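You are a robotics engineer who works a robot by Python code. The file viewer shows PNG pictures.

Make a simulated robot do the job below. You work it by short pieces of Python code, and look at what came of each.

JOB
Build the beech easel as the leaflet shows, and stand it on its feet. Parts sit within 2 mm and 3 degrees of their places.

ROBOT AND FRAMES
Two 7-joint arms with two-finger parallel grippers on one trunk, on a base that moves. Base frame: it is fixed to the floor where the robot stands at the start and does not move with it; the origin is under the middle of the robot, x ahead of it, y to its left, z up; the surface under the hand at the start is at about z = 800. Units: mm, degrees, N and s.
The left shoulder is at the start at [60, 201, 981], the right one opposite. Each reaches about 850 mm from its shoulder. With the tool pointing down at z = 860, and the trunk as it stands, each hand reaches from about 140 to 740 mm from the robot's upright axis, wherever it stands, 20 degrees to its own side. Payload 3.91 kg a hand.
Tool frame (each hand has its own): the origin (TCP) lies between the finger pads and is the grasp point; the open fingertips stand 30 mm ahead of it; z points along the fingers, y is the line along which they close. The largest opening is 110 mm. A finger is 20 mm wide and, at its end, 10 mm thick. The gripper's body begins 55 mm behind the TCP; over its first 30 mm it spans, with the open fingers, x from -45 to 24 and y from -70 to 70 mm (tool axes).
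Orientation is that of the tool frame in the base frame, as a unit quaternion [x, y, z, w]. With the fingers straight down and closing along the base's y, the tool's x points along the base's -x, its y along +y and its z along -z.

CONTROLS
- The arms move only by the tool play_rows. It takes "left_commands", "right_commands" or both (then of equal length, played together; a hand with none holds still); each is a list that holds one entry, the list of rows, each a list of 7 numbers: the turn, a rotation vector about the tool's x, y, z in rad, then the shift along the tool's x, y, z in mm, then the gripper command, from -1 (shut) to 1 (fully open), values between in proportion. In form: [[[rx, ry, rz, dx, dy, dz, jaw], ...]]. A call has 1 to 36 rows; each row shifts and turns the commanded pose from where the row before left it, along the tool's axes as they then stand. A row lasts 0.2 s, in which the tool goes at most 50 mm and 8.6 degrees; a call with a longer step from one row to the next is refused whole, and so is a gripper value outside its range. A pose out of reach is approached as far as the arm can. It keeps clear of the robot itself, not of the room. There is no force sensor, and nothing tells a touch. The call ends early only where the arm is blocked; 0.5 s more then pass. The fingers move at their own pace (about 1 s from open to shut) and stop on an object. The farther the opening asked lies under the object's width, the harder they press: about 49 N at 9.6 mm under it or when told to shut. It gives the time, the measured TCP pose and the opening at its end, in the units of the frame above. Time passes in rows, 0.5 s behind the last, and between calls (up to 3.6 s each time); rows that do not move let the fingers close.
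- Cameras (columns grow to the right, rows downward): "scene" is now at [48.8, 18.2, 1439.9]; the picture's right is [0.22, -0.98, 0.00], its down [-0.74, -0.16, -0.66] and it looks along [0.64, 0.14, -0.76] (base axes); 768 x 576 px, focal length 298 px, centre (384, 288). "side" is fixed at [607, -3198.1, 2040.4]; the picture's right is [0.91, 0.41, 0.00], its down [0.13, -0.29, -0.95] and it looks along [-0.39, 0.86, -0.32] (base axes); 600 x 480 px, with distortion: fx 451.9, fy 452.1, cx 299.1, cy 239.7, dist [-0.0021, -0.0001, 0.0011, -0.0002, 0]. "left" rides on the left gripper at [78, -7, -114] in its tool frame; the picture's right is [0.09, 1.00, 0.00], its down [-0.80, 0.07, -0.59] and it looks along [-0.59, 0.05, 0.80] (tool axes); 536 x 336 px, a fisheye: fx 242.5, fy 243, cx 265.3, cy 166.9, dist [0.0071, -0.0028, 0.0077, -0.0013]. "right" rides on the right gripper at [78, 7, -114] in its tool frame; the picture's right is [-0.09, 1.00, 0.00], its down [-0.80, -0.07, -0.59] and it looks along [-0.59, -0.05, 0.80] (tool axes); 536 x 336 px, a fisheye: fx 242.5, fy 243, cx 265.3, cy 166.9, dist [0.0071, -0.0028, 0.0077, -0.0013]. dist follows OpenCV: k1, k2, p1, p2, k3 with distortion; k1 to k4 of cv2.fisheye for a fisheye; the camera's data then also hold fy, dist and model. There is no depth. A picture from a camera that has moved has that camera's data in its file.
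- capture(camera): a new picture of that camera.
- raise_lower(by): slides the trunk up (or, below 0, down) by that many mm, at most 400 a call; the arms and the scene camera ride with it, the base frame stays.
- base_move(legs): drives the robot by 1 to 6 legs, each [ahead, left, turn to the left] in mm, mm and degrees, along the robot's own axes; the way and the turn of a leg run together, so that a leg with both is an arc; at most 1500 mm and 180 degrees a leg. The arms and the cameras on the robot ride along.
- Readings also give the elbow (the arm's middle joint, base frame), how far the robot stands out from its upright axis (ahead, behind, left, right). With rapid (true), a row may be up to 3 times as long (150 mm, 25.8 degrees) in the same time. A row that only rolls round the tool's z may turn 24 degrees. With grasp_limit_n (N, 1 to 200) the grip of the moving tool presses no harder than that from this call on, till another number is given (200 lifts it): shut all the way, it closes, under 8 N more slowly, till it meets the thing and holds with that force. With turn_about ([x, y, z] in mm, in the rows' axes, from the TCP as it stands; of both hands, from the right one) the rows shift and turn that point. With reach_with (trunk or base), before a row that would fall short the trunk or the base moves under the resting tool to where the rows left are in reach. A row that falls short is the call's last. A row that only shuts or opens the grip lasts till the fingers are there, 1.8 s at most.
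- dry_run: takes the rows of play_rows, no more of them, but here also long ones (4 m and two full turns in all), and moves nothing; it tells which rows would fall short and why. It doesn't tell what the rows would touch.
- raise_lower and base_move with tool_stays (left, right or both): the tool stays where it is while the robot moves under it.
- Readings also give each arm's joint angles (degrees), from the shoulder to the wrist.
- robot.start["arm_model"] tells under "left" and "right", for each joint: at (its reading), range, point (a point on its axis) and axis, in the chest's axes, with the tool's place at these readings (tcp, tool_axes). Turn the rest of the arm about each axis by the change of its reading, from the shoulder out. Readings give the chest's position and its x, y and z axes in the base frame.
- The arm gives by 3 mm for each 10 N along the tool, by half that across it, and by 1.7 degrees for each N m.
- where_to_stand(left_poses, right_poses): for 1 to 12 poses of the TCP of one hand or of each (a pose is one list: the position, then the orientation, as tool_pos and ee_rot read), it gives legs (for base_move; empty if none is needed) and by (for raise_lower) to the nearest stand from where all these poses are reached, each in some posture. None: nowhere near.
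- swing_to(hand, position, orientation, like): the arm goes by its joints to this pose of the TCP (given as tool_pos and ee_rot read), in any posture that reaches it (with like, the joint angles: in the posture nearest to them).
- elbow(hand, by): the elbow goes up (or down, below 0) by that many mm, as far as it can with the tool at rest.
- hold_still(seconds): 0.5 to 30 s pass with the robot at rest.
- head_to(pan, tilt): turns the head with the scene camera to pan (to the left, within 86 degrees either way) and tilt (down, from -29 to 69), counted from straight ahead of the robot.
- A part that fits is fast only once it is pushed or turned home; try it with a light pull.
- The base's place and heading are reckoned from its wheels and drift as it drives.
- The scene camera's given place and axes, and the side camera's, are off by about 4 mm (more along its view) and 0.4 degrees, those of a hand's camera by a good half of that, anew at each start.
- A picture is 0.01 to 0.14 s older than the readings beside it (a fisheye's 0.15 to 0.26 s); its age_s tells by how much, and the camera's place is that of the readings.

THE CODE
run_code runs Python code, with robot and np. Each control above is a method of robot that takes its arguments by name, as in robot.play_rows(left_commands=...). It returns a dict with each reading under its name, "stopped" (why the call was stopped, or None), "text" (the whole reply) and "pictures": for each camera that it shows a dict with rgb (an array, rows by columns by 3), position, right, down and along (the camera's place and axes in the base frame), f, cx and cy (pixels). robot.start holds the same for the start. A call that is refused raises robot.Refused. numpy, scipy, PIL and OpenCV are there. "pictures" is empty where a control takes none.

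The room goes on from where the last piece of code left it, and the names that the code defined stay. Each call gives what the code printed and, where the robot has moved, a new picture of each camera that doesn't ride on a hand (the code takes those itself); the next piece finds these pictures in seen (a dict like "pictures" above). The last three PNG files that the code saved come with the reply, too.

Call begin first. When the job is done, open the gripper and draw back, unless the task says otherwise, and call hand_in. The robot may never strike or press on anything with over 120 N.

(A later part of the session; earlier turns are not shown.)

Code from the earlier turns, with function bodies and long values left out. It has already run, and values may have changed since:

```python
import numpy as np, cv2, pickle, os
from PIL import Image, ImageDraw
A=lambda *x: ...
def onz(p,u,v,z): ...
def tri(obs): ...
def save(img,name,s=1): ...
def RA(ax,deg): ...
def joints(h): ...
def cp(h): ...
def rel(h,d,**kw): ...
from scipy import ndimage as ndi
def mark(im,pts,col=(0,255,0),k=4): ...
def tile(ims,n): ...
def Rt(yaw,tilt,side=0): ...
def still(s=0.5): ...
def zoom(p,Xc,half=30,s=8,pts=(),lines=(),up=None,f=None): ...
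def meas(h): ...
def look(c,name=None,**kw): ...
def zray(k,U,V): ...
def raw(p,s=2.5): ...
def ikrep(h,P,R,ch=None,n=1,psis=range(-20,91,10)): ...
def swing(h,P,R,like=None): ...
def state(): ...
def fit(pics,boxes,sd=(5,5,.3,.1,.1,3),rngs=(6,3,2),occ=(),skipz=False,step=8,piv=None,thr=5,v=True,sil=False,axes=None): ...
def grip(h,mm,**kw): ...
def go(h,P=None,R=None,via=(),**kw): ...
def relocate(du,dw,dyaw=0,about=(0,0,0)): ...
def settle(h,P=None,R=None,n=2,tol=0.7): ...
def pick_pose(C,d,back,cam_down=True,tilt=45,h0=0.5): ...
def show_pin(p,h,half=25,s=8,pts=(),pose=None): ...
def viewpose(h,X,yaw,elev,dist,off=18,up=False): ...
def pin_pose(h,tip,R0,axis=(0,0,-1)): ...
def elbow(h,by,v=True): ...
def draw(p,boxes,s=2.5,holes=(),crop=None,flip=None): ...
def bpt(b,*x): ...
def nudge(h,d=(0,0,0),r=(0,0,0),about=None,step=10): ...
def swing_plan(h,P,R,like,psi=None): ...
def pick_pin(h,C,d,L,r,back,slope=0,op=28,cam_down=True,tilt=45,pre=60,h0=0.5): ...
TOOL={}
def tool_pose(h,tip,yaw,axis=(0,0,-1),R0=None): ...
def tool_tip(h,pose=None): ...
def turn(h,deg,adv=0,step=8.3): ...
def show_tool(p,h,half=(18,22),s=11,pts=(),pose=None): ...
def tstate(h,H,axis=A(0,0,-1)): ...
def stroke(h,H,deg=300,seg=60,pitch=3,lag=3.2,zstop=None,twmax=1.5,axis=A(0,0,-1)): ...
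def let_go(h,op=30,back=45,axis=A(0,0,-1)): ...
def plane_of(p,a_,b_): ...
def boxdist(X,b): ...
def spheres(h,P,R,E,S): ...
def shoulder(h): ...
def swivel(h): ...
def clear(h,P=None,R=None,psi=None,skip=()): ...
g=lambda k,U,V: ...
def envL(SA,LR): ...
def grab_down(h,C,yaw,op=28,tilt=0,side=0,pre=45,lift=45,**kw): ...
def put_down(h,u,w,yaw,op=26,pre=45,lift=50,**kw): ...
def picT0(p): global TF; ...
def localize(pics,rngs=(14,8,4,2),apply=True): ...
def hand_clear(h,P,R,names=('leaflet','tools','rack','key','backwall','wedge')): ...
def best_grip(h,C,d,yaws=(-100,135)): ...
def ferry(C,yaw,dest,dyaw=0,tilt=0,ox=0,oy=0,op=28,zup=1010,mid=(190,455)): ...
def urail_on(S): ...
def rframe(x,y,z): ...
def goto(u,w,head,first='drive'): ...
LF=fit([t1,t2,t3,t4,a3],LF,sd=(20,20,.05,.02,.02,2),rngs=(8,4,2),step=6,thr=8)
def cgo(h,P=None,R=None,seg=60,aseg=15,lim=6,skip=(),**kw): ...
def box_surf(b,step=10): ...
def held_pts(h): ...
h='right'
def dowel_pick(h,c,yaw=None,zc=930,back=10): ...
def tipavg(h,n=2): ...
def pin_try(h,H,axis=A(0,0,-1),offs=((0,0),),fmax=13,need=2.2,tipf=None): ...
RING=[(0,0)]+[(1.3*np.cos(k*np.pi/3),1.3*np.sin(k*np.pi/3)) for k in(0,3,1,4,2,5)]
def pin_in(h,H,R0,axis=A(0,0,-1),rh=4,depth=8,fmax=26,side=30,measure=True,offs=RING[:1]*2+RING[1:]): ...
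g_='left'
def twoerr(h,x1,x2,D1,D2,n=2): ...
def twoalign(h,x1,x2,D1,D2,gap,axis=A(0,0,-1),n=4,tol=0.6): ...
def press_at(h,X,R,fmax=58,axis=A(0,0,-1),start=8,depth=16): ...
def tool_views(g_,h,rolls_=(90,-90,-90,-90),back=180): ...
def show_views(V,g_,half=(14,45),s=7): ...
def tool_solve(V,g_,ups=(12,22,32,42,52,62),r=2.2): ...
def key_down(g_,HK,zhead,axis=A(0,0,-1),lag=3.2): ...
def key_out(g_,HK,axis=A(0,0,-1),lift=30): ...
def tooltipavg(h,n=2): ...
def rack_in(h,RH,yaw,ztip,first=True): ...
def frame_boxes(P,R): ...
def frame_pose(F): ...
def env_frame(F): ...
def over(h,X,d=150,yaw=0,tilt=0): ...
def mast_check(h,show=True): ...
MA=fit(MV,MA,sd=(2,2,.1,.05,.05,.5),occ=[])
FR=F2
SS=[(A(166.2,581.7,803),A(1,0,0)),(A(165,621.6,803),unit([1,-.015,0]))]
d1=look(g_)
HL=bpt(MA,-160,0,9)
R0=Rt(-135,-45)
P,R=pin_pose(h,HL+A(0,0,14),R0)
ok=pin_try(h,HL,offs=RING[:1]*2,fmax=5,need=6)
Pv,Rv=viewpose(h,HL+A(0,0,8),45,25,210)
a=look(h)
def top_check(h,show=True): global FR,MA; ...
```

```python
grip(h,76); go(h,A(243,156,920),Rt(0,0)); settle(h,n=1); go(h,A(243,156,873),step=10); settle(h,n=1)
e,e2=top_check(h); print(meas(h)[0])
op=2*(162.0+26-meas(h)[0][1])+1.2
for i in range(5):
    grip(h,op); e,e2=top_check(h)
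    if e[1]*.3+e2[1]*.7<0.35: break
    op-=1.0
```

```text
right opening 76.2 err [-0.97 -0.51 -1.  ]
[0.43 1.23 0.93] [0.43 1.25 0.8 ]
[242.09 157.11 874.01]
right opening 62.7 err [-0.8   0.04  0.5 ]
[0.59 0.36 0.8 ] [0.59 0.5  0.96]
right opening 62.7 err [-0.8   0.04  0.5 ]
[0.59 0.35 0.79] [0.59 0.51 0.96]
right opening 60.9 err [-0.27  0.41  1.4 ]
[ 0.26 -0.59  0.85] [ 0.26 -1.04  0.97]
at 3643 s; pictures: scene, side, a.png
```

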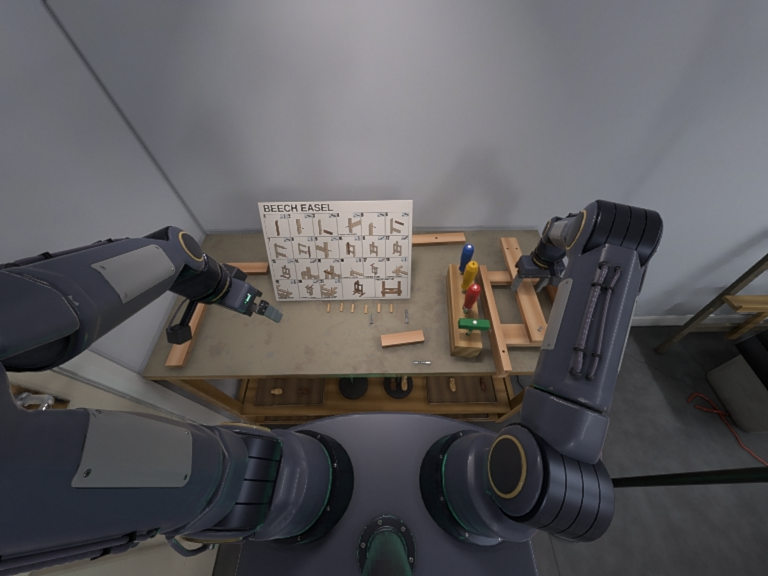

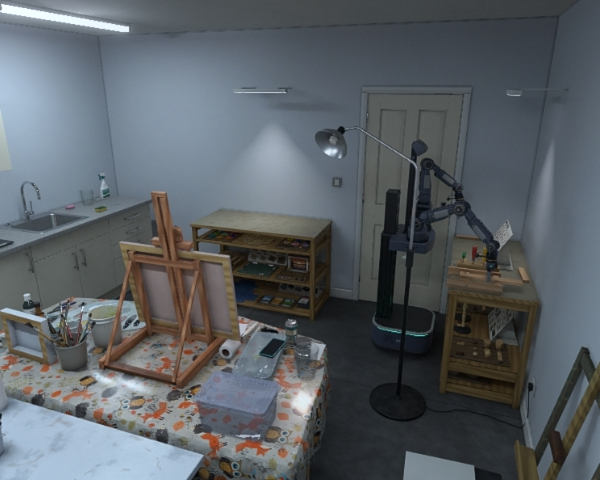

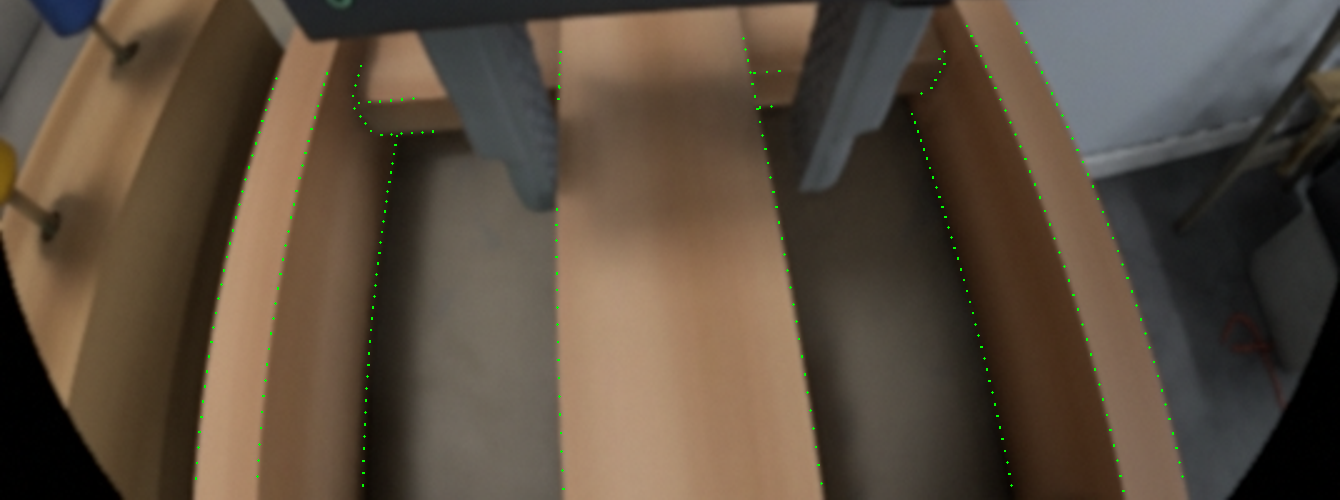

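```python
grip(h,80); rel(h,(0,0,50),free=False); cgo(h,A(270,161,1010),Rt(0,0),seg=80); grip(h,100); settle(h,n=1); e,e2=top_check(h,False)
HU=bpt(FR[2],0,0,28)+e2*A(1,1,0); HU[2]=856; print(HU)
C,d=SS[1]; P,R=pick_pose(C,d,9); grip(h,22)
cgo(h,A(200,250,1080),Rt(0,10),seg=90); cgo(h,A(100,520,1080),Rt(0,25),seg=90); cgo(h,P+A(0,0,50),R,seg=90); elbow(h,60)
a2=pick_pin(h,C,d,34,2,9,slope=3.8,op=22,pre=30,h0=0.3); save(show_pin(a2,h,16,20),'a.png')
cgo(h,cp(h)+A(0,0,130)); cgo(h,A(130,480,1080),Rt(0,15),seg=80); elbow(h,80); cgo(h,A(180,160,1060),Rt(-20,0),seg=80); state()
```

```text
right opening 79.9 err [ 0.17 -0.43  0.6 ]
right opening 100.1 err [ 0.59  0.44 -0.4 ]
[ 0.45 -0.84  1.34] [ 0.45 -1.12  1.26]
[297.9  159.84 856.  ]
right opening 22.5 err [0.61 0.74 0.8 ]
right cmd [ 235.   205.5 1045. ] err [-2.85  2.44  0.5 ] [-0.19 -0.04 -0.04] open 22.5
right elbow [-108.96  622.65 1319.3 ]
right opening 22.5 err [0.22 0.06 0.11]
down [1.34 1.09 0.49]
right opening 7.0 err [1.97 0.54 0.62]
right opening 2.4 err [2.44 0.1  1.92]
[array([ 2.74,  0.  , 33.98]), array([-0.66,  0.  ,  0.76]), 34, 2]
opening 2.4
right elbow [-177.42  466.22 1457.8 ]
left [  33.29  849.87 1098.5 ] z [ 0.24 -0.09 -0.97] x [-0.91  0.33 -0.26] op 105.6 q [ 85.6 -16.8  67.2 126.2   9.   42.5 -45. ] el [-261.94  800.16 1482.4 ]
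right [ 181.05  160.22 1059.9 ] z [ 0.  0. -1.] x [-0.94  0.34  0.  ] op 2.4 q [-12.7  40.6 -55.8  79.2  17.6  64.2 -18.6] el [ -41.05  333.37 1402.4 ]
robot [-315.2   582.93   -0.08] chest z 1142.7999999999997 t 3686.1
at 3686 s; pictures: scene, side, a.png
```

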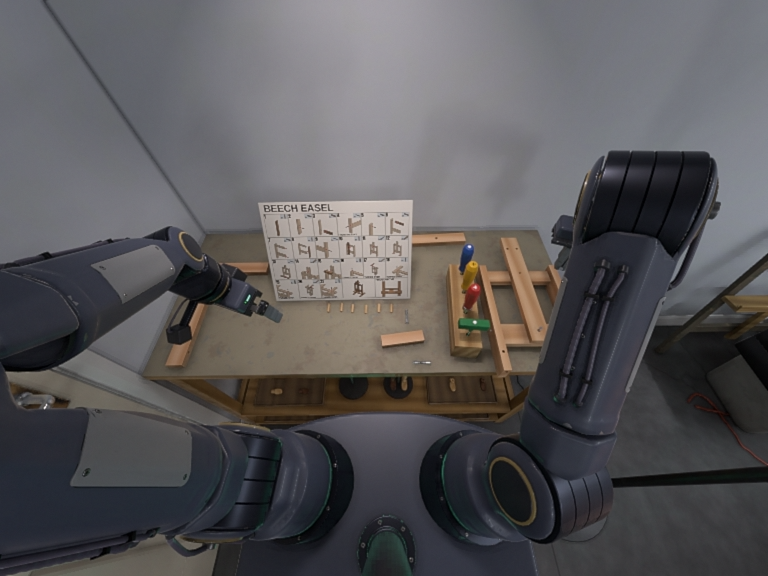

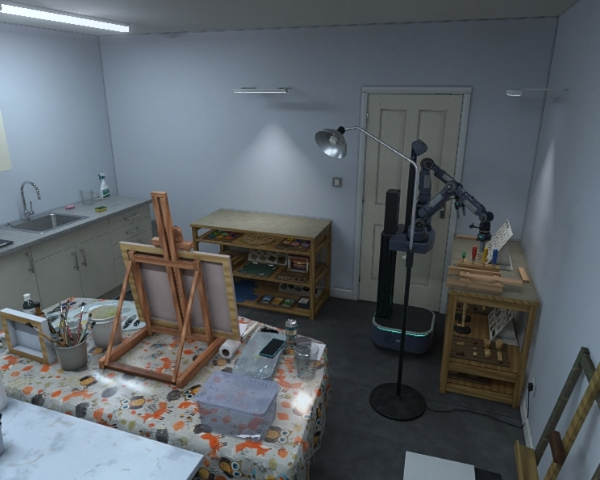

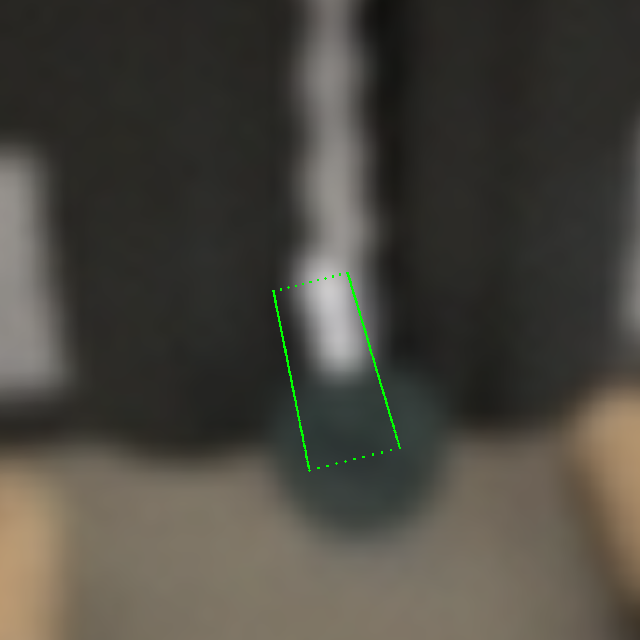

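```python
R0=Rt(-140,-45); P,R=pin_pose(h,HU+A(0,0,14),R0)
cgo(h,A(240,150,1010),Rt(-100,-15),seg=80); cgo(h,P+A(0,0,30),R,seg=80); elbow(h,40); go(h,P,R,step=12); settle(h,n=1)
go(h,P-A(0,0,10),R,step=4)
ok=pin_try(h,HU,offs=RING[:1]*2,fmax=5,need=6); print(ok)
if ok:
    grip(h,12); let_go(h,26,50)
    Pv,Rv=viewpose(h,HU+A(0,0,8),40,25,210); cgo(h,A(230,120,1010),Rt(-60,0),seg=80); cgo(h,A(230,120,1010),Rt(30,20),seg=80); cgo(h,Pv,Rv); grip(h,100); settle(h,n=1); a=look(h)
    save(zoom(a,HU+A(0,0,8),(25,20),14,pts=[HU,HU+A(0,0,16)],up=(0,0,1)),'a.png')
state()
```

```text
right elbow [  15.16  241.72 1288.6 ]
push 2.0:0N 0.9:0N 0.1:0N -1.4:0N -2.5:1N -4.1:1N -5.6:1N -7.7:0N | lat [-0.61 -0.04  0.  ] rot [ 0.06 -0.05  0.08]
True
right opening 12.3 err [1.14 0.79 0.2 ]
right opening 25.5 err [ 0.33  0.75 -1.5 ]
right opening 99.8 err [-0.54  1.15 -0.72]
left [  32.07  849.66 1099.1 ] z [ 0.24 -0.09 -0.97] x [-0.91  0.33 -0.26] op 105.6 q [ 85.5 -16.9  67.1 126.1   9.   42.6 -45. ] el [-264.83  800.37 1480.4 ]
right [259.72 119.44 930.8 ] z [ 0.56  0.47 -0.68] x [-0.52 -0.44 -0.73] op 99.8 q [  42.1   51.8    1.    67.8   42.4   50.1 -113.1] el [ -57.17  138.03 1278.  ]
robot [-315.2   582.93   -0.08] chest z 1141.2999999999997 t 3734.5
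at 3735 s; pictures: scene, side, a.png
```

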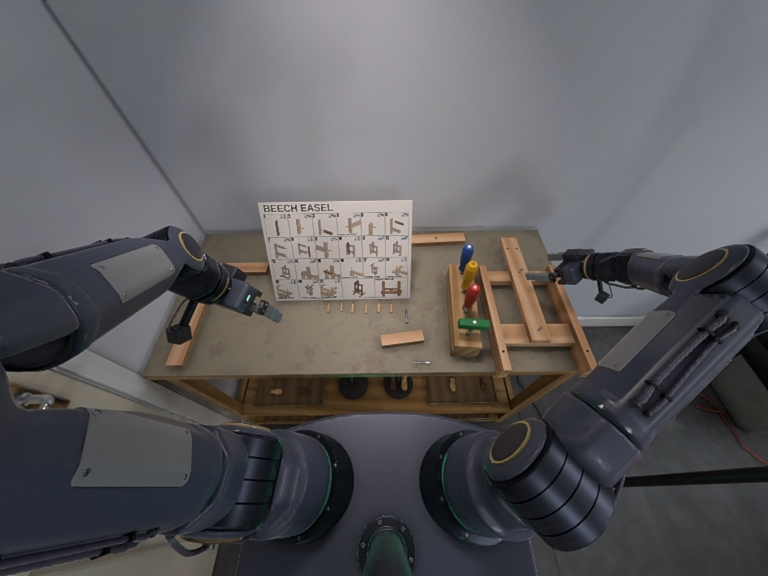

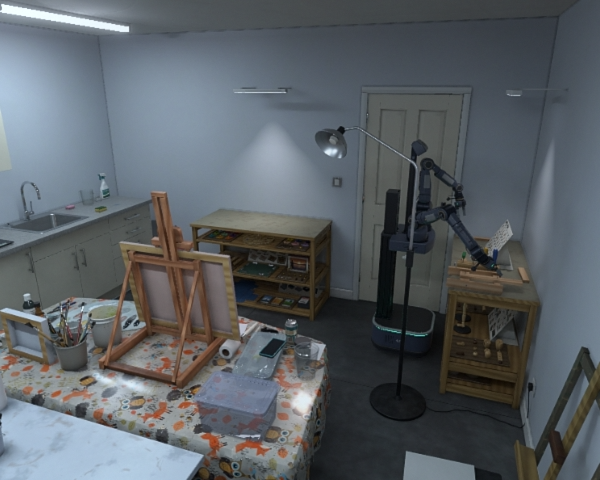

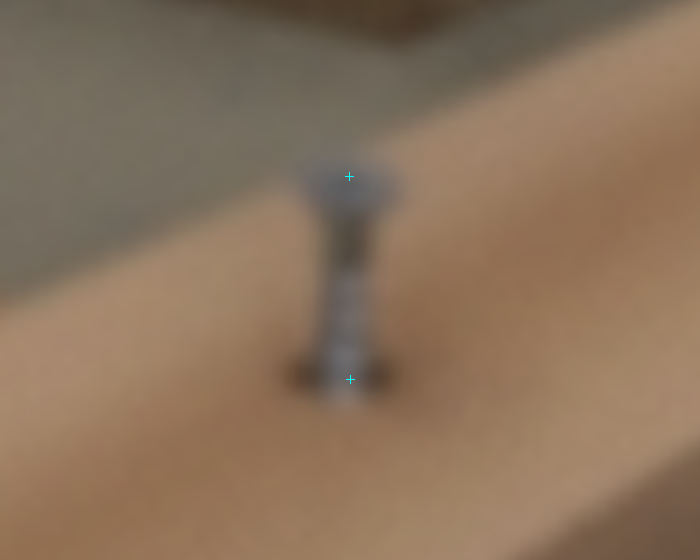

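```python
cgo(h,A(150,200,1100),Rt(10,15),seg=90); cgo(h,A(130,330,1100),Rt(0,10),seg=90); elbow(h,60)
MA=[MA[0]+A(0.2,-2.3,0),RA([0,0,1],-0.4)@MA[1],MA[2],MA[3]]
goto(-315,440,0)
cgo(g_,A(100,700,1120),Rt(0,22),seg=90); settle(g_,n=1); l1=look(g_)
cgo(h,A(180,161,1050),Rt(0,0),seg=90); settle(h,n=1); r1=look(h)
localize([l1],apply=False); F2=fit([r1],FR+[MA],sd=(15,15,.2,.05,.05,2),rngs=(12,6,3,2),skipz=True)
save(tile([draw(l1,[LF],2),draw(r1,F2,2)],1),'a.png'); state()
```

```text
right elbow [-173.31  321.41 1467.5 ]
base [-317.62  433.99    0.22] None [481.0, 287.0, 345.0, 314.0]
fit d [-0.67 -1.68  0.01  0.   -0.    0.03] n 121 med px 0.06 sd [0.13 0.18 0.05 0.02 0.02 0.07] -> P [306.09 711.52 935.6 ] yaw -88.97
fit d [-1.31 -1.68 -0.07  0.01  0.03  0.05] n 241 med px 0.29 sd [0.14 0.07 0.15 0.05 0.05 0.04] -> P [156.07 269.21 827.63] yaw 0.10
left [ 100.25  700.76 1120.  ] z [ 0.37 -0.   -0.93] x [-0.93 -0.   -0.37] op 105.6 q [102.1 -22.5  86.1 118.8  14.5  36.8 -24.5] el [-229.58  624.15 1481.2 ]
right [ 180.25  161.58 1049.1 ] z [-0.  0. -1.] x [-1.  0.  0.] op 99.8 q [-20.4  34.3 -35.   91.   -1.   56.4  -8.5] el [ -77.63  199.63 1431.1 ]
robot [-317.61  434.09    0.22] chest z 1142.6999999999998 t 3749.7
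at 3750 s; pictures: scene, side, a.png
```

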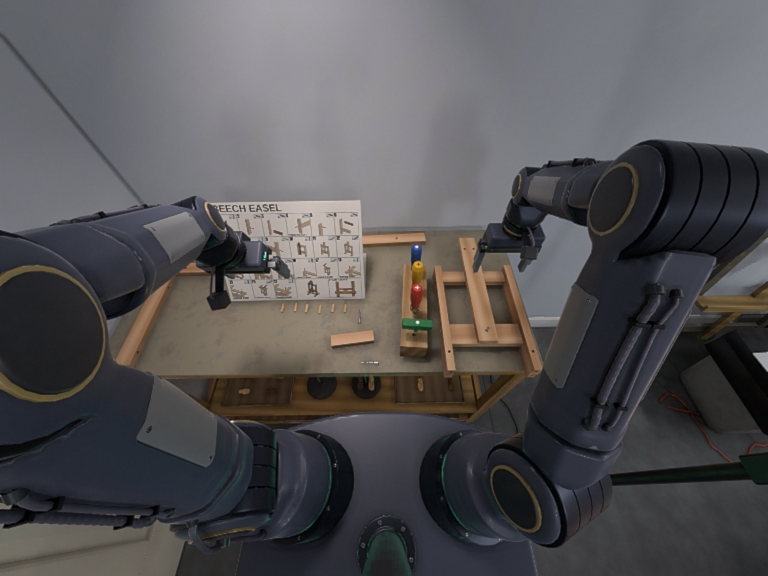

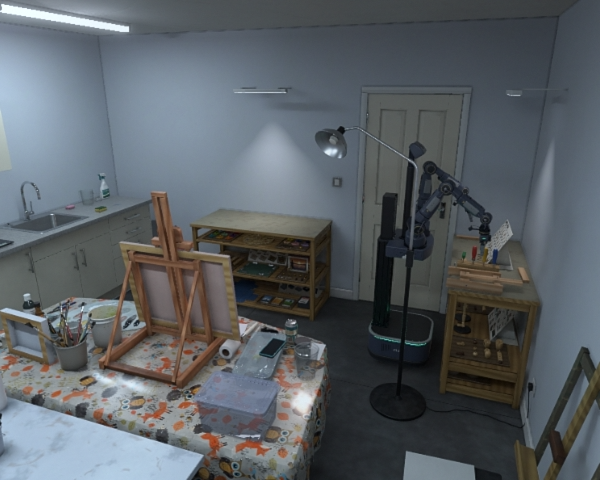

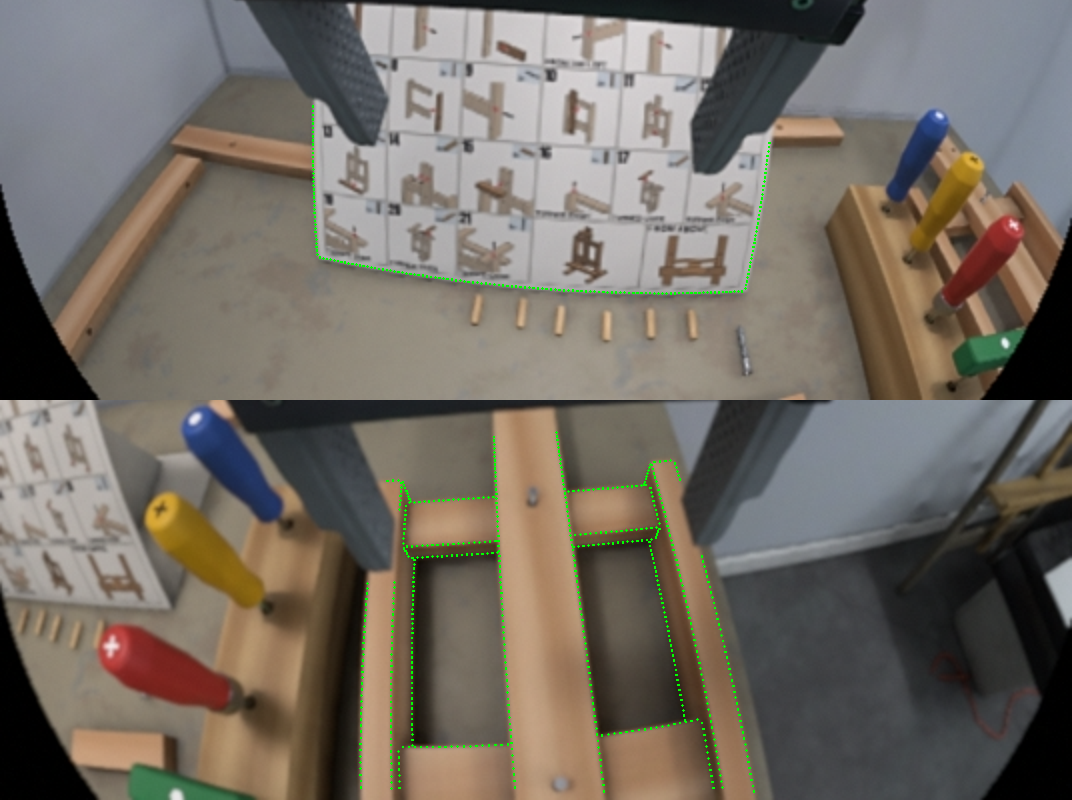

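```python
relocate(-1.1,-1.7,0.04,about=(200,300,0)); env_frame(FR+[MA])
grip(h,70); cgo(h,A(170,330,1080),Rt(0,0),seg=90); cgo(h,A(175,357,1060),Rt(0,0)); settle(h,n=1); r2=look(h); l2=look(g_)
def redtop(p,X):
    im=zoom(p,X,20,6); f=im.astype(float); m=(f[...,1]>0.72*f[...,0])&(f[...,2]>0.72*f[...,0])&(f.mean(2)>90); red=(f[...,0]>1.8*f[...,1]); hull=ndi.binary_fill_holes(red); m=hull&~red
    lab,n=ndi.label(m); k=np.argmax(np.bincount(lab.ravel())[1:])+1; yy,xx=np.nonzero(lab==k); return zray(-1,xx.mean(),yy.mean()),mark(im,[(xx.mean(),yy.mean())])
obs=[redtop(p,A(147,360,990)) for p in(r2,d1)]; print(tri([o[0] for o in obs])); print([onz(*o[0],989) for o in obs])
save(tile([o[1] for o in obs],2),'a.png',2); save(raw(r2),'b.png')
```

```text
right opening 69.9 err [ 0.34  0.48 -0.7 ]
(array([145.06, 359.6 , 995.44]), [array([ 0.1, -0.4]), array([0.3, 0.3])])
[array([147.09, 359.32, 989.  ]), array([145.17, 355.61, 989.  ])]
at 3758 s; pictures: scene, side, a.png, b.png
```

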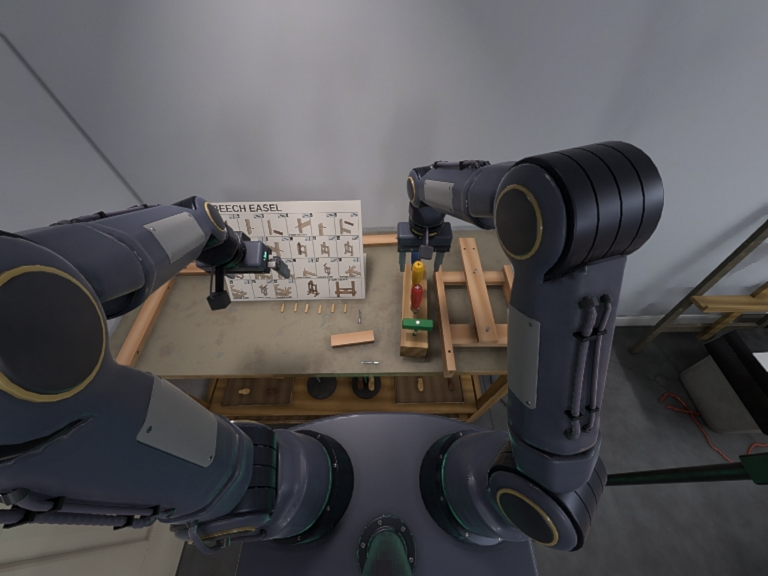

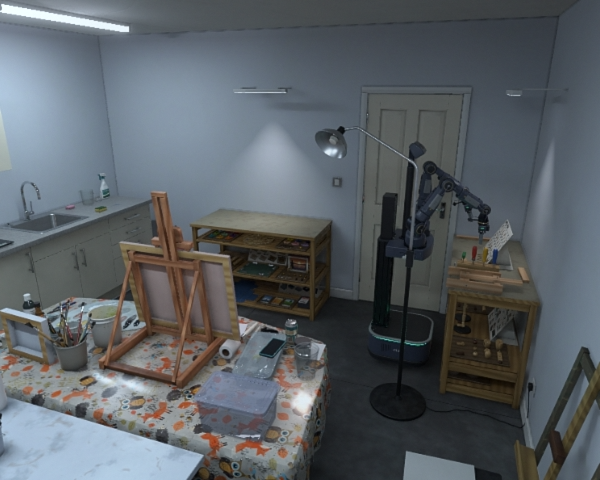

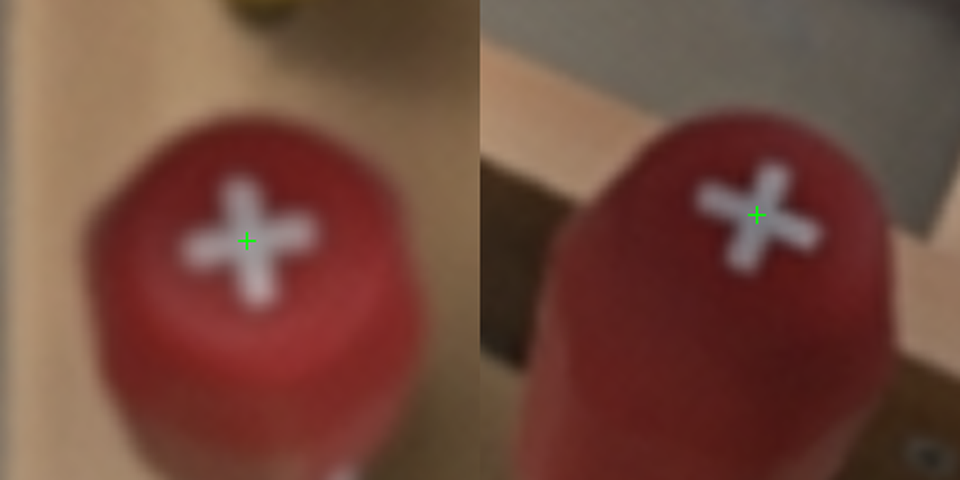

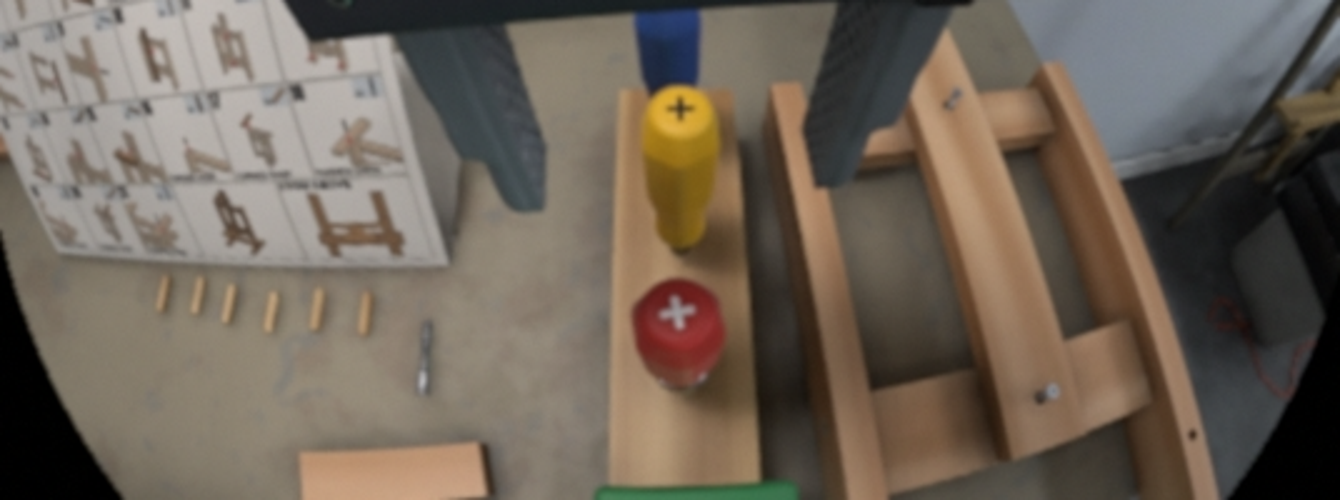

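```python
RHR=A(147.4,356.3,869.5); Pk=A(145.9,358.2,964); Rk=Rt(7,0); grip(h,50)
go(h,Pk+A(0,0,75),Rk); settle(h,n=1); go(h,Pk,Rk,step=12); settle(h,Pk,Rk,n=1,tol=1.0); grip(h,0); RGRIP=meas(h)
rel(h,(0,0,95),step=15,free=False); rel(h,(0,0,130)); TOOL[h]=[A(0,0,158.5),A(0,0,1)]
Tc=A(60,330,1060); cgo(h,Tc+A(0,0,158.5),Rt(0,0),seg=80); elbow(h,80)
q=swing_plan(g_,A(60,720,1170),Rt(-20,25),[0,0,-30,120,0,50,-30],psi=20); state()
```

```text
right opening 49.9 err [-0.27 -2.47 -0.3 ]
right opening 26.8 err [ 0.1 -0.4  0.7]
right cmd [ 145.9  358.2 1189. ] err [ 3.52 -2.86 -0.9 ] [ 0.11  0.12 -0.3 ] open 26.9
right cmd [  60.   330.  1218.5] err [ 3.85 -0.29 -0.9 ] [ 0.13  0.45 -0.08] open 26.9
right elbow [-211.05  186.01 1473.1 ]
to q [ 34. -11.  22. 118.  -1.  47. -35.] margin 34
   elbow [-311.  624. 1468.] [-228.  715. 1482.]
   wrist [ -22.  701. 1312.] [  23.  750. 1360.]
   tip [  72.  701. 1094.] [ 111.  716. 1150.]
   cam [ -52.  701. 1199.] [ -15.  761. 1244.]
left [ 100.62  702.4  1121.  ] z [ 0.37 -0.   -0.93] x [-0.93 -0.   -0.37] op 105.6 q [102.3 -22.5  86.3 118.7  14.5  36.8 -24.5] el [-226.    624.18 1479.1 ]
right [  61.86  328.56 1218.5 ] z [-0.01  0.   -1.  ] x [-1.    0.    0.01] op 26.9 q [-57.6  14.2 -33.3  96.2 -10.2  80.8  27.1] el [-211.05  186.01 1473.1 ]
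robot [-316.41  436.15    0.18] chest z 1143.3999999999999 t 3773.0
at 3773 s; pictures: scene, side
```

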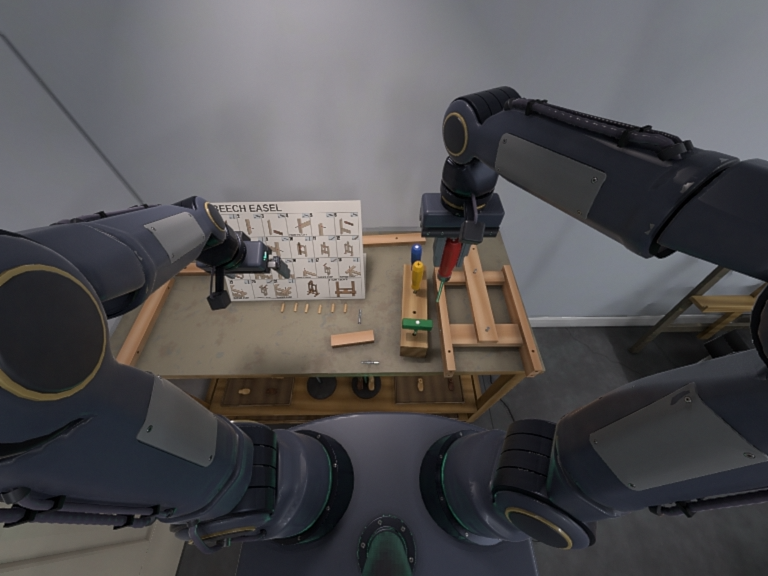

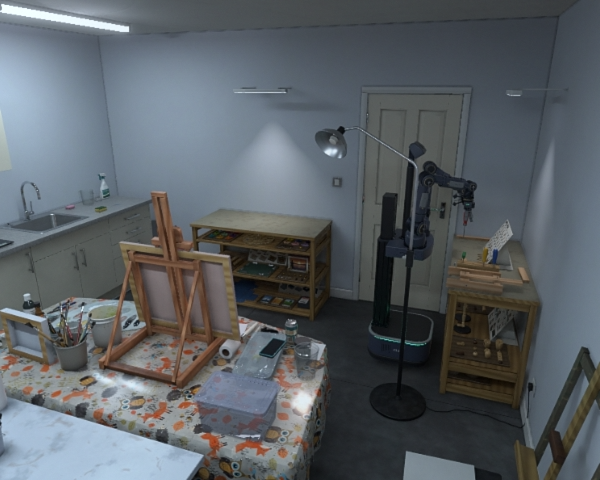

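```python
swing(g_,A(60,720,1170),Rt(-20,25),like=q)
Pv,Rv=viewpose(g_,Tc+A(0,0,15),-55,0,205); print(Pv,ikrep(g_,Pv,Rv),hand_clear(g_,Pv,Rv))
cgo(g_,Pv+A(-20,70,20),Rv,seg=80); cgo(g_,Pv,Rv); settle(g_,n=1); settle(h,n=1)
RV=tool_views(h,g_,back=0)
tool_solve(RV,h,ups=(14,24,34,44,54,64)); save(show_views(RV,h),'a.png'); state()
```

```text
left swung [  60.28  721.99 1170.9 ] err [0.28 1.99 0.9 ] joints [ 36.6 -12.   24.3 117.9  -0.6  47.8 -35.5] None
[  25.14  395.39 1111.49] l m6 psi-20 [-82  43 -63 146 -40 -67  29] el[-223  504 1451] 119.03392218765906
[2.1 2.  1.8 1.8 1.7 1.4]
[-0.8 -0.7 -0.7 -0.6 -0.7 -0.6]
[-0.6 -0.6 -0.5 -0.5 -0.6 -0.7]
[-0.2 -0.3 -0.4 -0.5 -0.4 -0.7]
resid 0.5899986617943898 [-1.08 -0.94 -0.01 -0.    0.22 -0.  ]
[array([ -1.08,  -0.94, 158.5 ]), array([-0.01, -0.  ,  1.  ])]
left [  26.94  396.08 1111.9 ] z [ 0.55 -0.78 -0.31] x [-0.18  0.26 -0.95] op 105.6 q [ -64.4   29.8  -40.8  146.2  145.9   55.7 -168. ] el [-184.52  594.47 1470.5 ]
right [  59.71  329.32 1217.8 ] z [ 0.  0. -1.] x [ 1. -0.  0.] op 26.9 q [ -38.6   12.    -9.6   96.6  -15.5   81.7 -147.2] el [-201.84  164.55 1468.7 ]
robot [-316.41  436.15    0.18] chest z 1142.4999999999998 t 3796.6
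at 3797 s; pictures: scene, side, a.png
```

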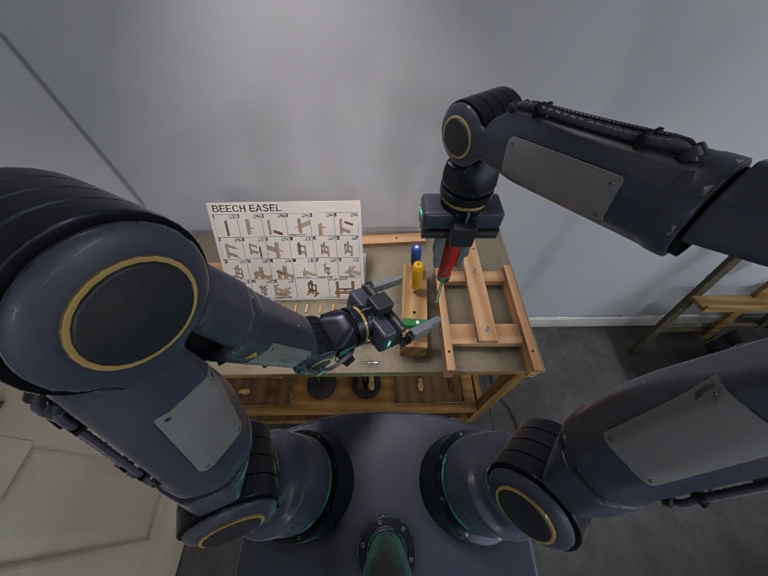

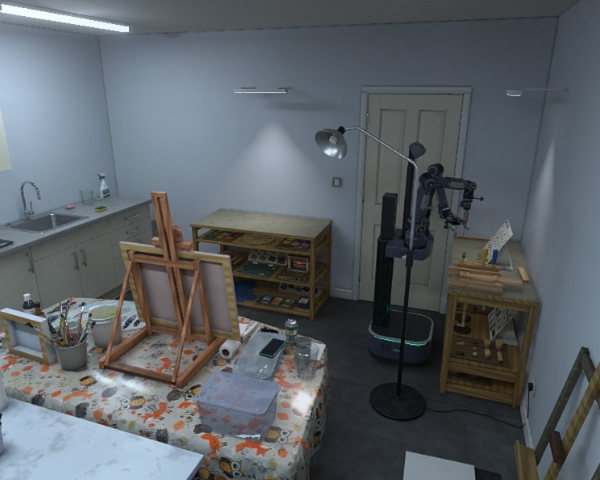

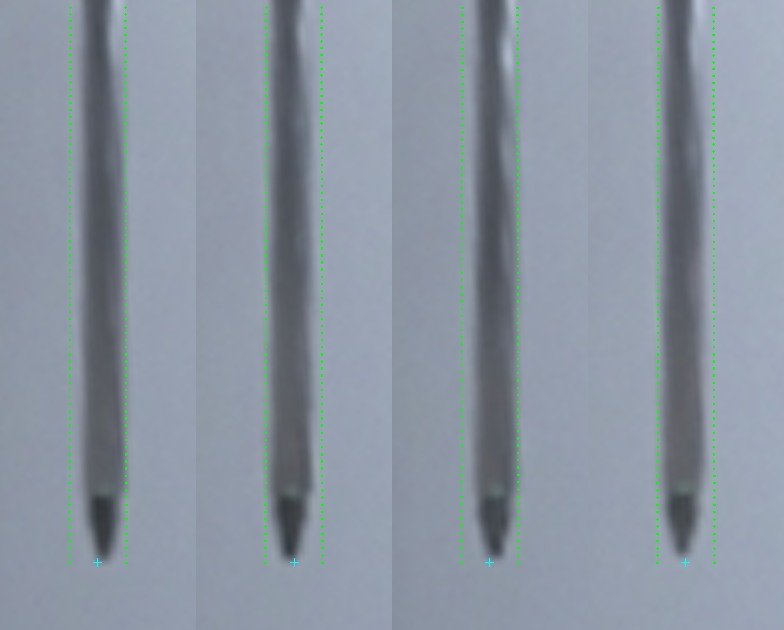

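```python
TOOL[h][0][2]=158.1
HL=bpt(MA,-160,0,9); HL[2]=856; HU=bpt(MA,40,0,9); HU[2]=856; print(HL,HU)
P,R=tool_pose(h,HL+A(0,0,27),170); cgo(h,A(90,170,1210),R,seg=80); go(h,P,R,step=20); elbow(h,40); settle(h,n=1)
cgo(g_,A(30,560,1150),Rt(-50,45),seg=80); elbow(g_,60)
q=swing_plan(g_,A(20,540,1160),Rt(-55,40),[-30,20,-20,115,0,40,-30],psi=10)
Pv,Rv=viewpose(g_,HL+A(0,0,12),-50,25,240); print(Pv,ikrep(g_,Pv,Rv),hand_clear(g_,Pv,Rv)); state()
```

```text
[ 97.77 159.9  856.  ] [297.77 160.03 856.  ]
right elbow [-143.66  154.14 1450.1 ]
left elbow [-320.81  655.51 1471.  ]
to q [ 45. -16.  49. 132.  38.  41. -78.] margin 20
   elbow [-325.  653. 1471.] [-320.  684. 1475.]
   wrist [ -65.  648. 1296.] [ -56.  671. 1317.]
   tip [  31.  524. 1129.] [  42.  544. 1137.]
   cam [ -59.  649. 1176.] [ -56.  664. 1197.]
[ 51.3  229.21 946.95] l m40 psi-20 [-78  69 -32 112 -18 -27  36] el[-189  387 1360] 40.06789381372665
left [  30.99  559.84 1148.9 ] z [ 0.46 -0.54 -0.71] x [-0.46  0.54 -0.71] op 105.6 q [ 57.3 -20.3  51.9 135.5  54.1  41.7 -95.4] el [-320.81  655.51 1471.  ]
right [  97.83  160.87 1040.5 ] z [ 0.01 -0.   -1.  ] x [ 0.98 -0.17  0.01] op 26.9 q [ -15.3   20.7  -25.4  110.   -15.    48.6 -168.7] el [-143.66  154.14 1450.1 ]
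robot [-316.41  436.15    0.18] chest z 1142.6999999999998 t 3810.3
at 3810 s; pictures: scene, side
```

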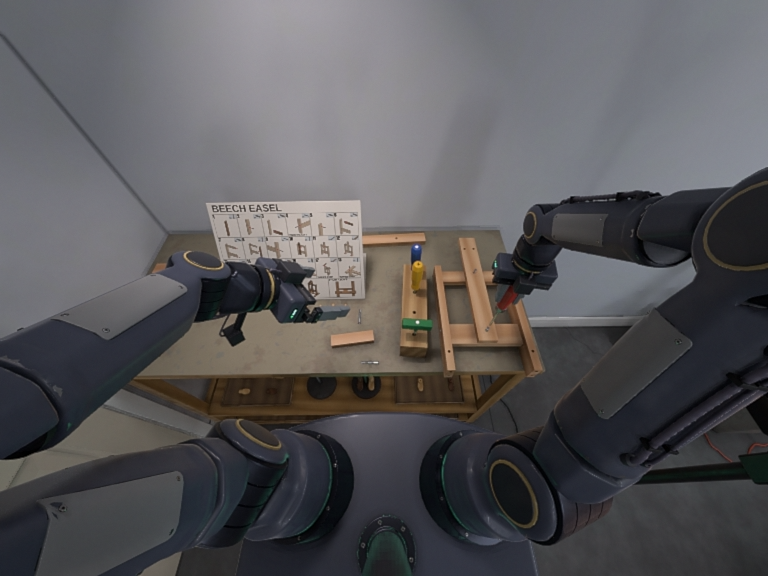

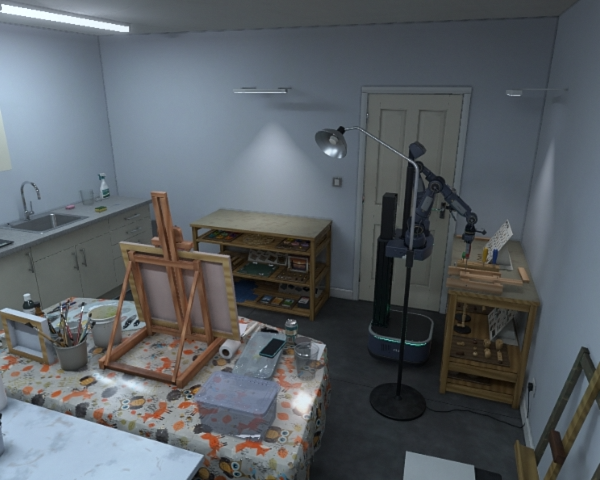

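```python
turn(h,20); cgo(g_,A(10,330,1060),Rv,seg=80); cgo(g_,Pv,Rv); elbow(g_,40); settle(g_,n=1)
def both_views(h,g_,pts,half=(14,22),s=12):
    a=look(g_); b=look(h,free=False); save(tile([show_tool(a,h,half,s,pts=pts),show_tool(b,h,half,s,pts=pts)],2),'a.png'); return a,b
a,b=both_views(h,g_,[HL,HL+A(0,0,15)]); print(tooltipavg(h)-HL); state()
```

```text
left elbow [-204.23  377.34 1354.1 ]
[ 1.42 -0.76 26.51]
left [ 51.93 229.02 948.2 ] z [ 0.47 -0.56 -0.68] x [-0.44  0.52 -0.73] op 105.6 q [  99.   -71.   144.6  112.   157.2   28.3 -136.8] el [-204.23  377.34 1354.1 ]
right [  97.62  159.38 1040.  ] z [ 0.01 -0.   -1.  ] x [ 0.87 -0.5   0.01] op 26.9 q [ -20.2   21.4  -31.4  110.1  -12.    48.2 -151.1] el [-141.66  167.43 1451.2 ]
robot [-316.41  436.15    0.18] chest z 1141.5999999999997 t 3822.5
at 3822 s; pictures: scene, side, a.png
```

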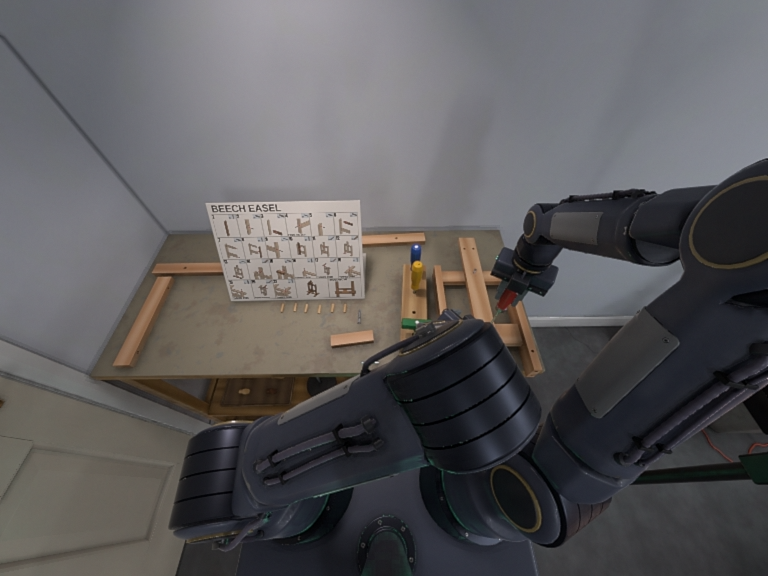

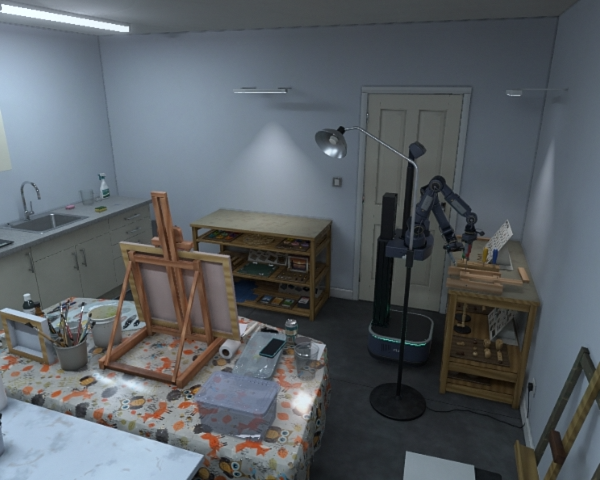

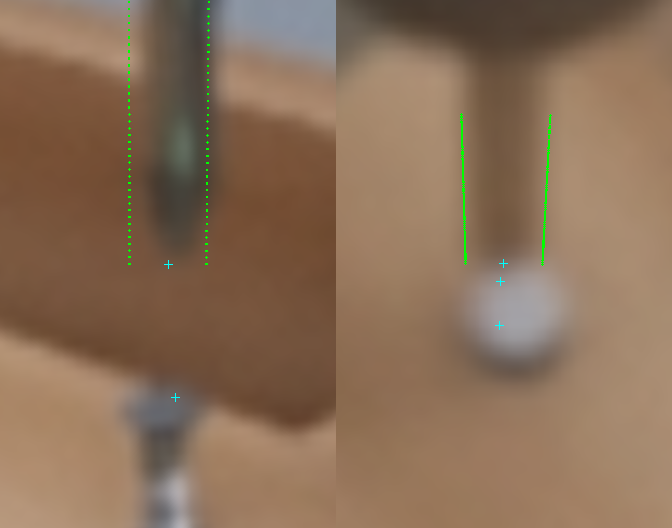

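```python
Hh=HL+A(1.8,0,0)
key_down(h,Hh,14.5,lag=2.0); a,b=both_views(h,g_,[HL]); im0=np.array(Image.open('a.png'))
for k in range(4):
    turn(h,25,adv=.3); still(); print(np.round(tstate(h,HL),1),(tool_tip(h)-HL)[:2])
a,b=both_views(h,g_,[HL]); save(tile([im0,np.array(Image.open('a.png'))],2),'a.png')
```

```text
lat [-0.59  0.04  0.  ] gap 3.2
(13.144642832376576, 0.5272620383616413, -0.21785451560157792)
[12.7  0.4 -0.1] [ 1.22 -0.2 ]
[11.8 -0.2 -0. ] [1.63 0.41]
[12.2  0.5  0.2] [1.01 0.59]
[11.3 -0.1 -0.2] [-0.54  0.27]
at 3836 s; pictures: scene, side, a.png
```

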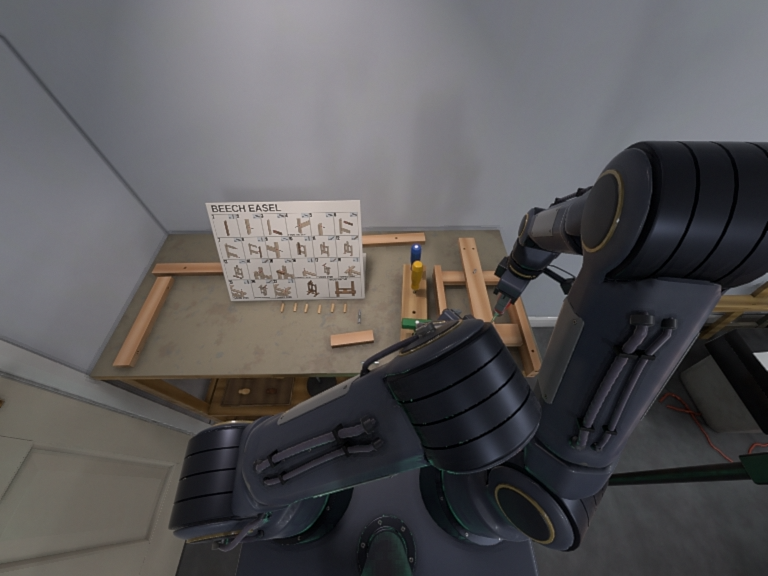

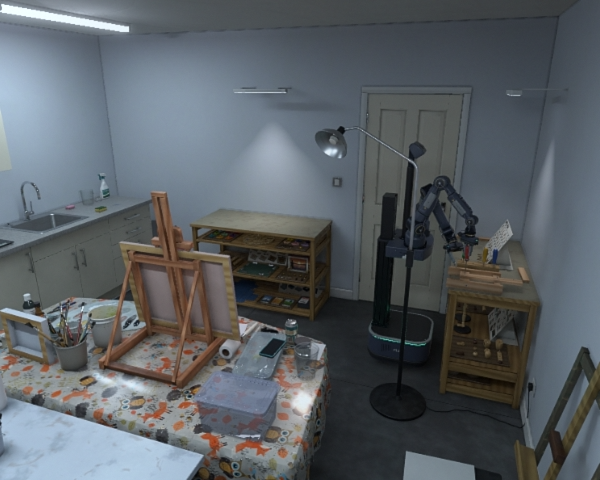

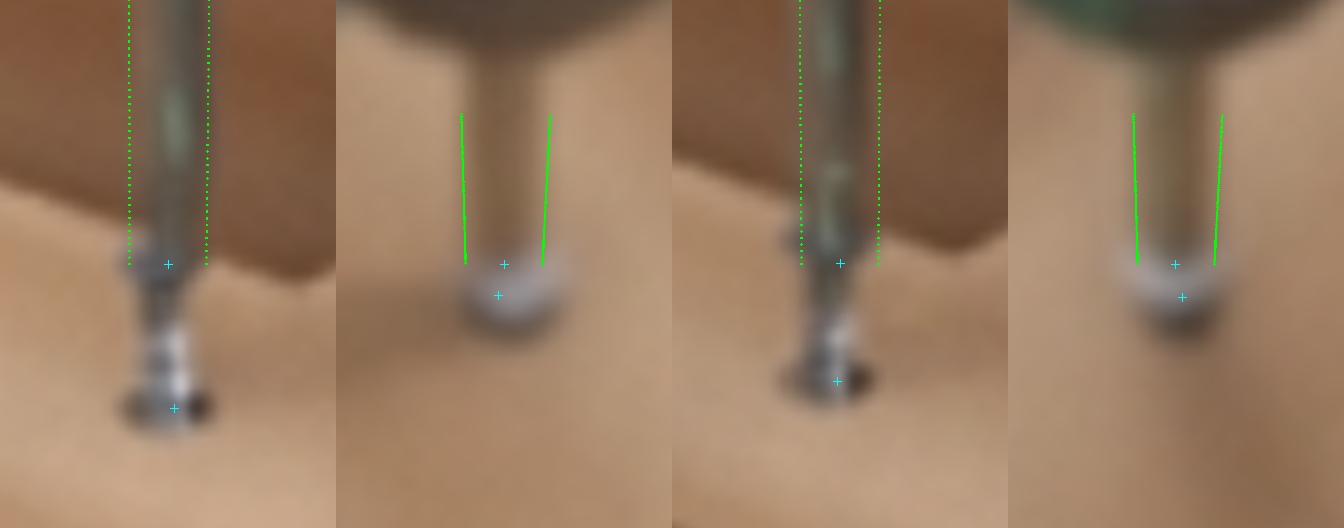

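```python
nudge(h,(0,0,-4.5),step=1.5); print(np.round(tstate(h,HL),1))
stroke(h,HL,200,seg=40,pitch=1.8,lag=4.5,twmax=1.5); print(joints(h)[6],(tool_tip(h)-HL)[:2])
for k in range(5):
    turn(h,-60); still(); print(np.round(tstate(h,HL),1),(tool_tip(h)-HL)[:2])
a,b=both_views(h,g_,[HL])
```

```text
[ 9.4  2.5 -0.1]
   9.8/0.3 9.3/0.0 9.7/0.1 8.8/0.1 8.8/0.3 lag 4.4
110.8 [0.03 1.79]
[8.8 4.4 0.1] [-0.27  1.11]
[ 9.1  4.6 -0.2] [-0.24  1.24]
[ 8.9  4.5 -0.1] [0.48 1.36]
[ 9.6  5.2 -0.1] [1.17 1.57]
[ 8.6  4.2 -0.3] [0.94 1.87]
at 3860 s; pictures: scene, side, a.png
```

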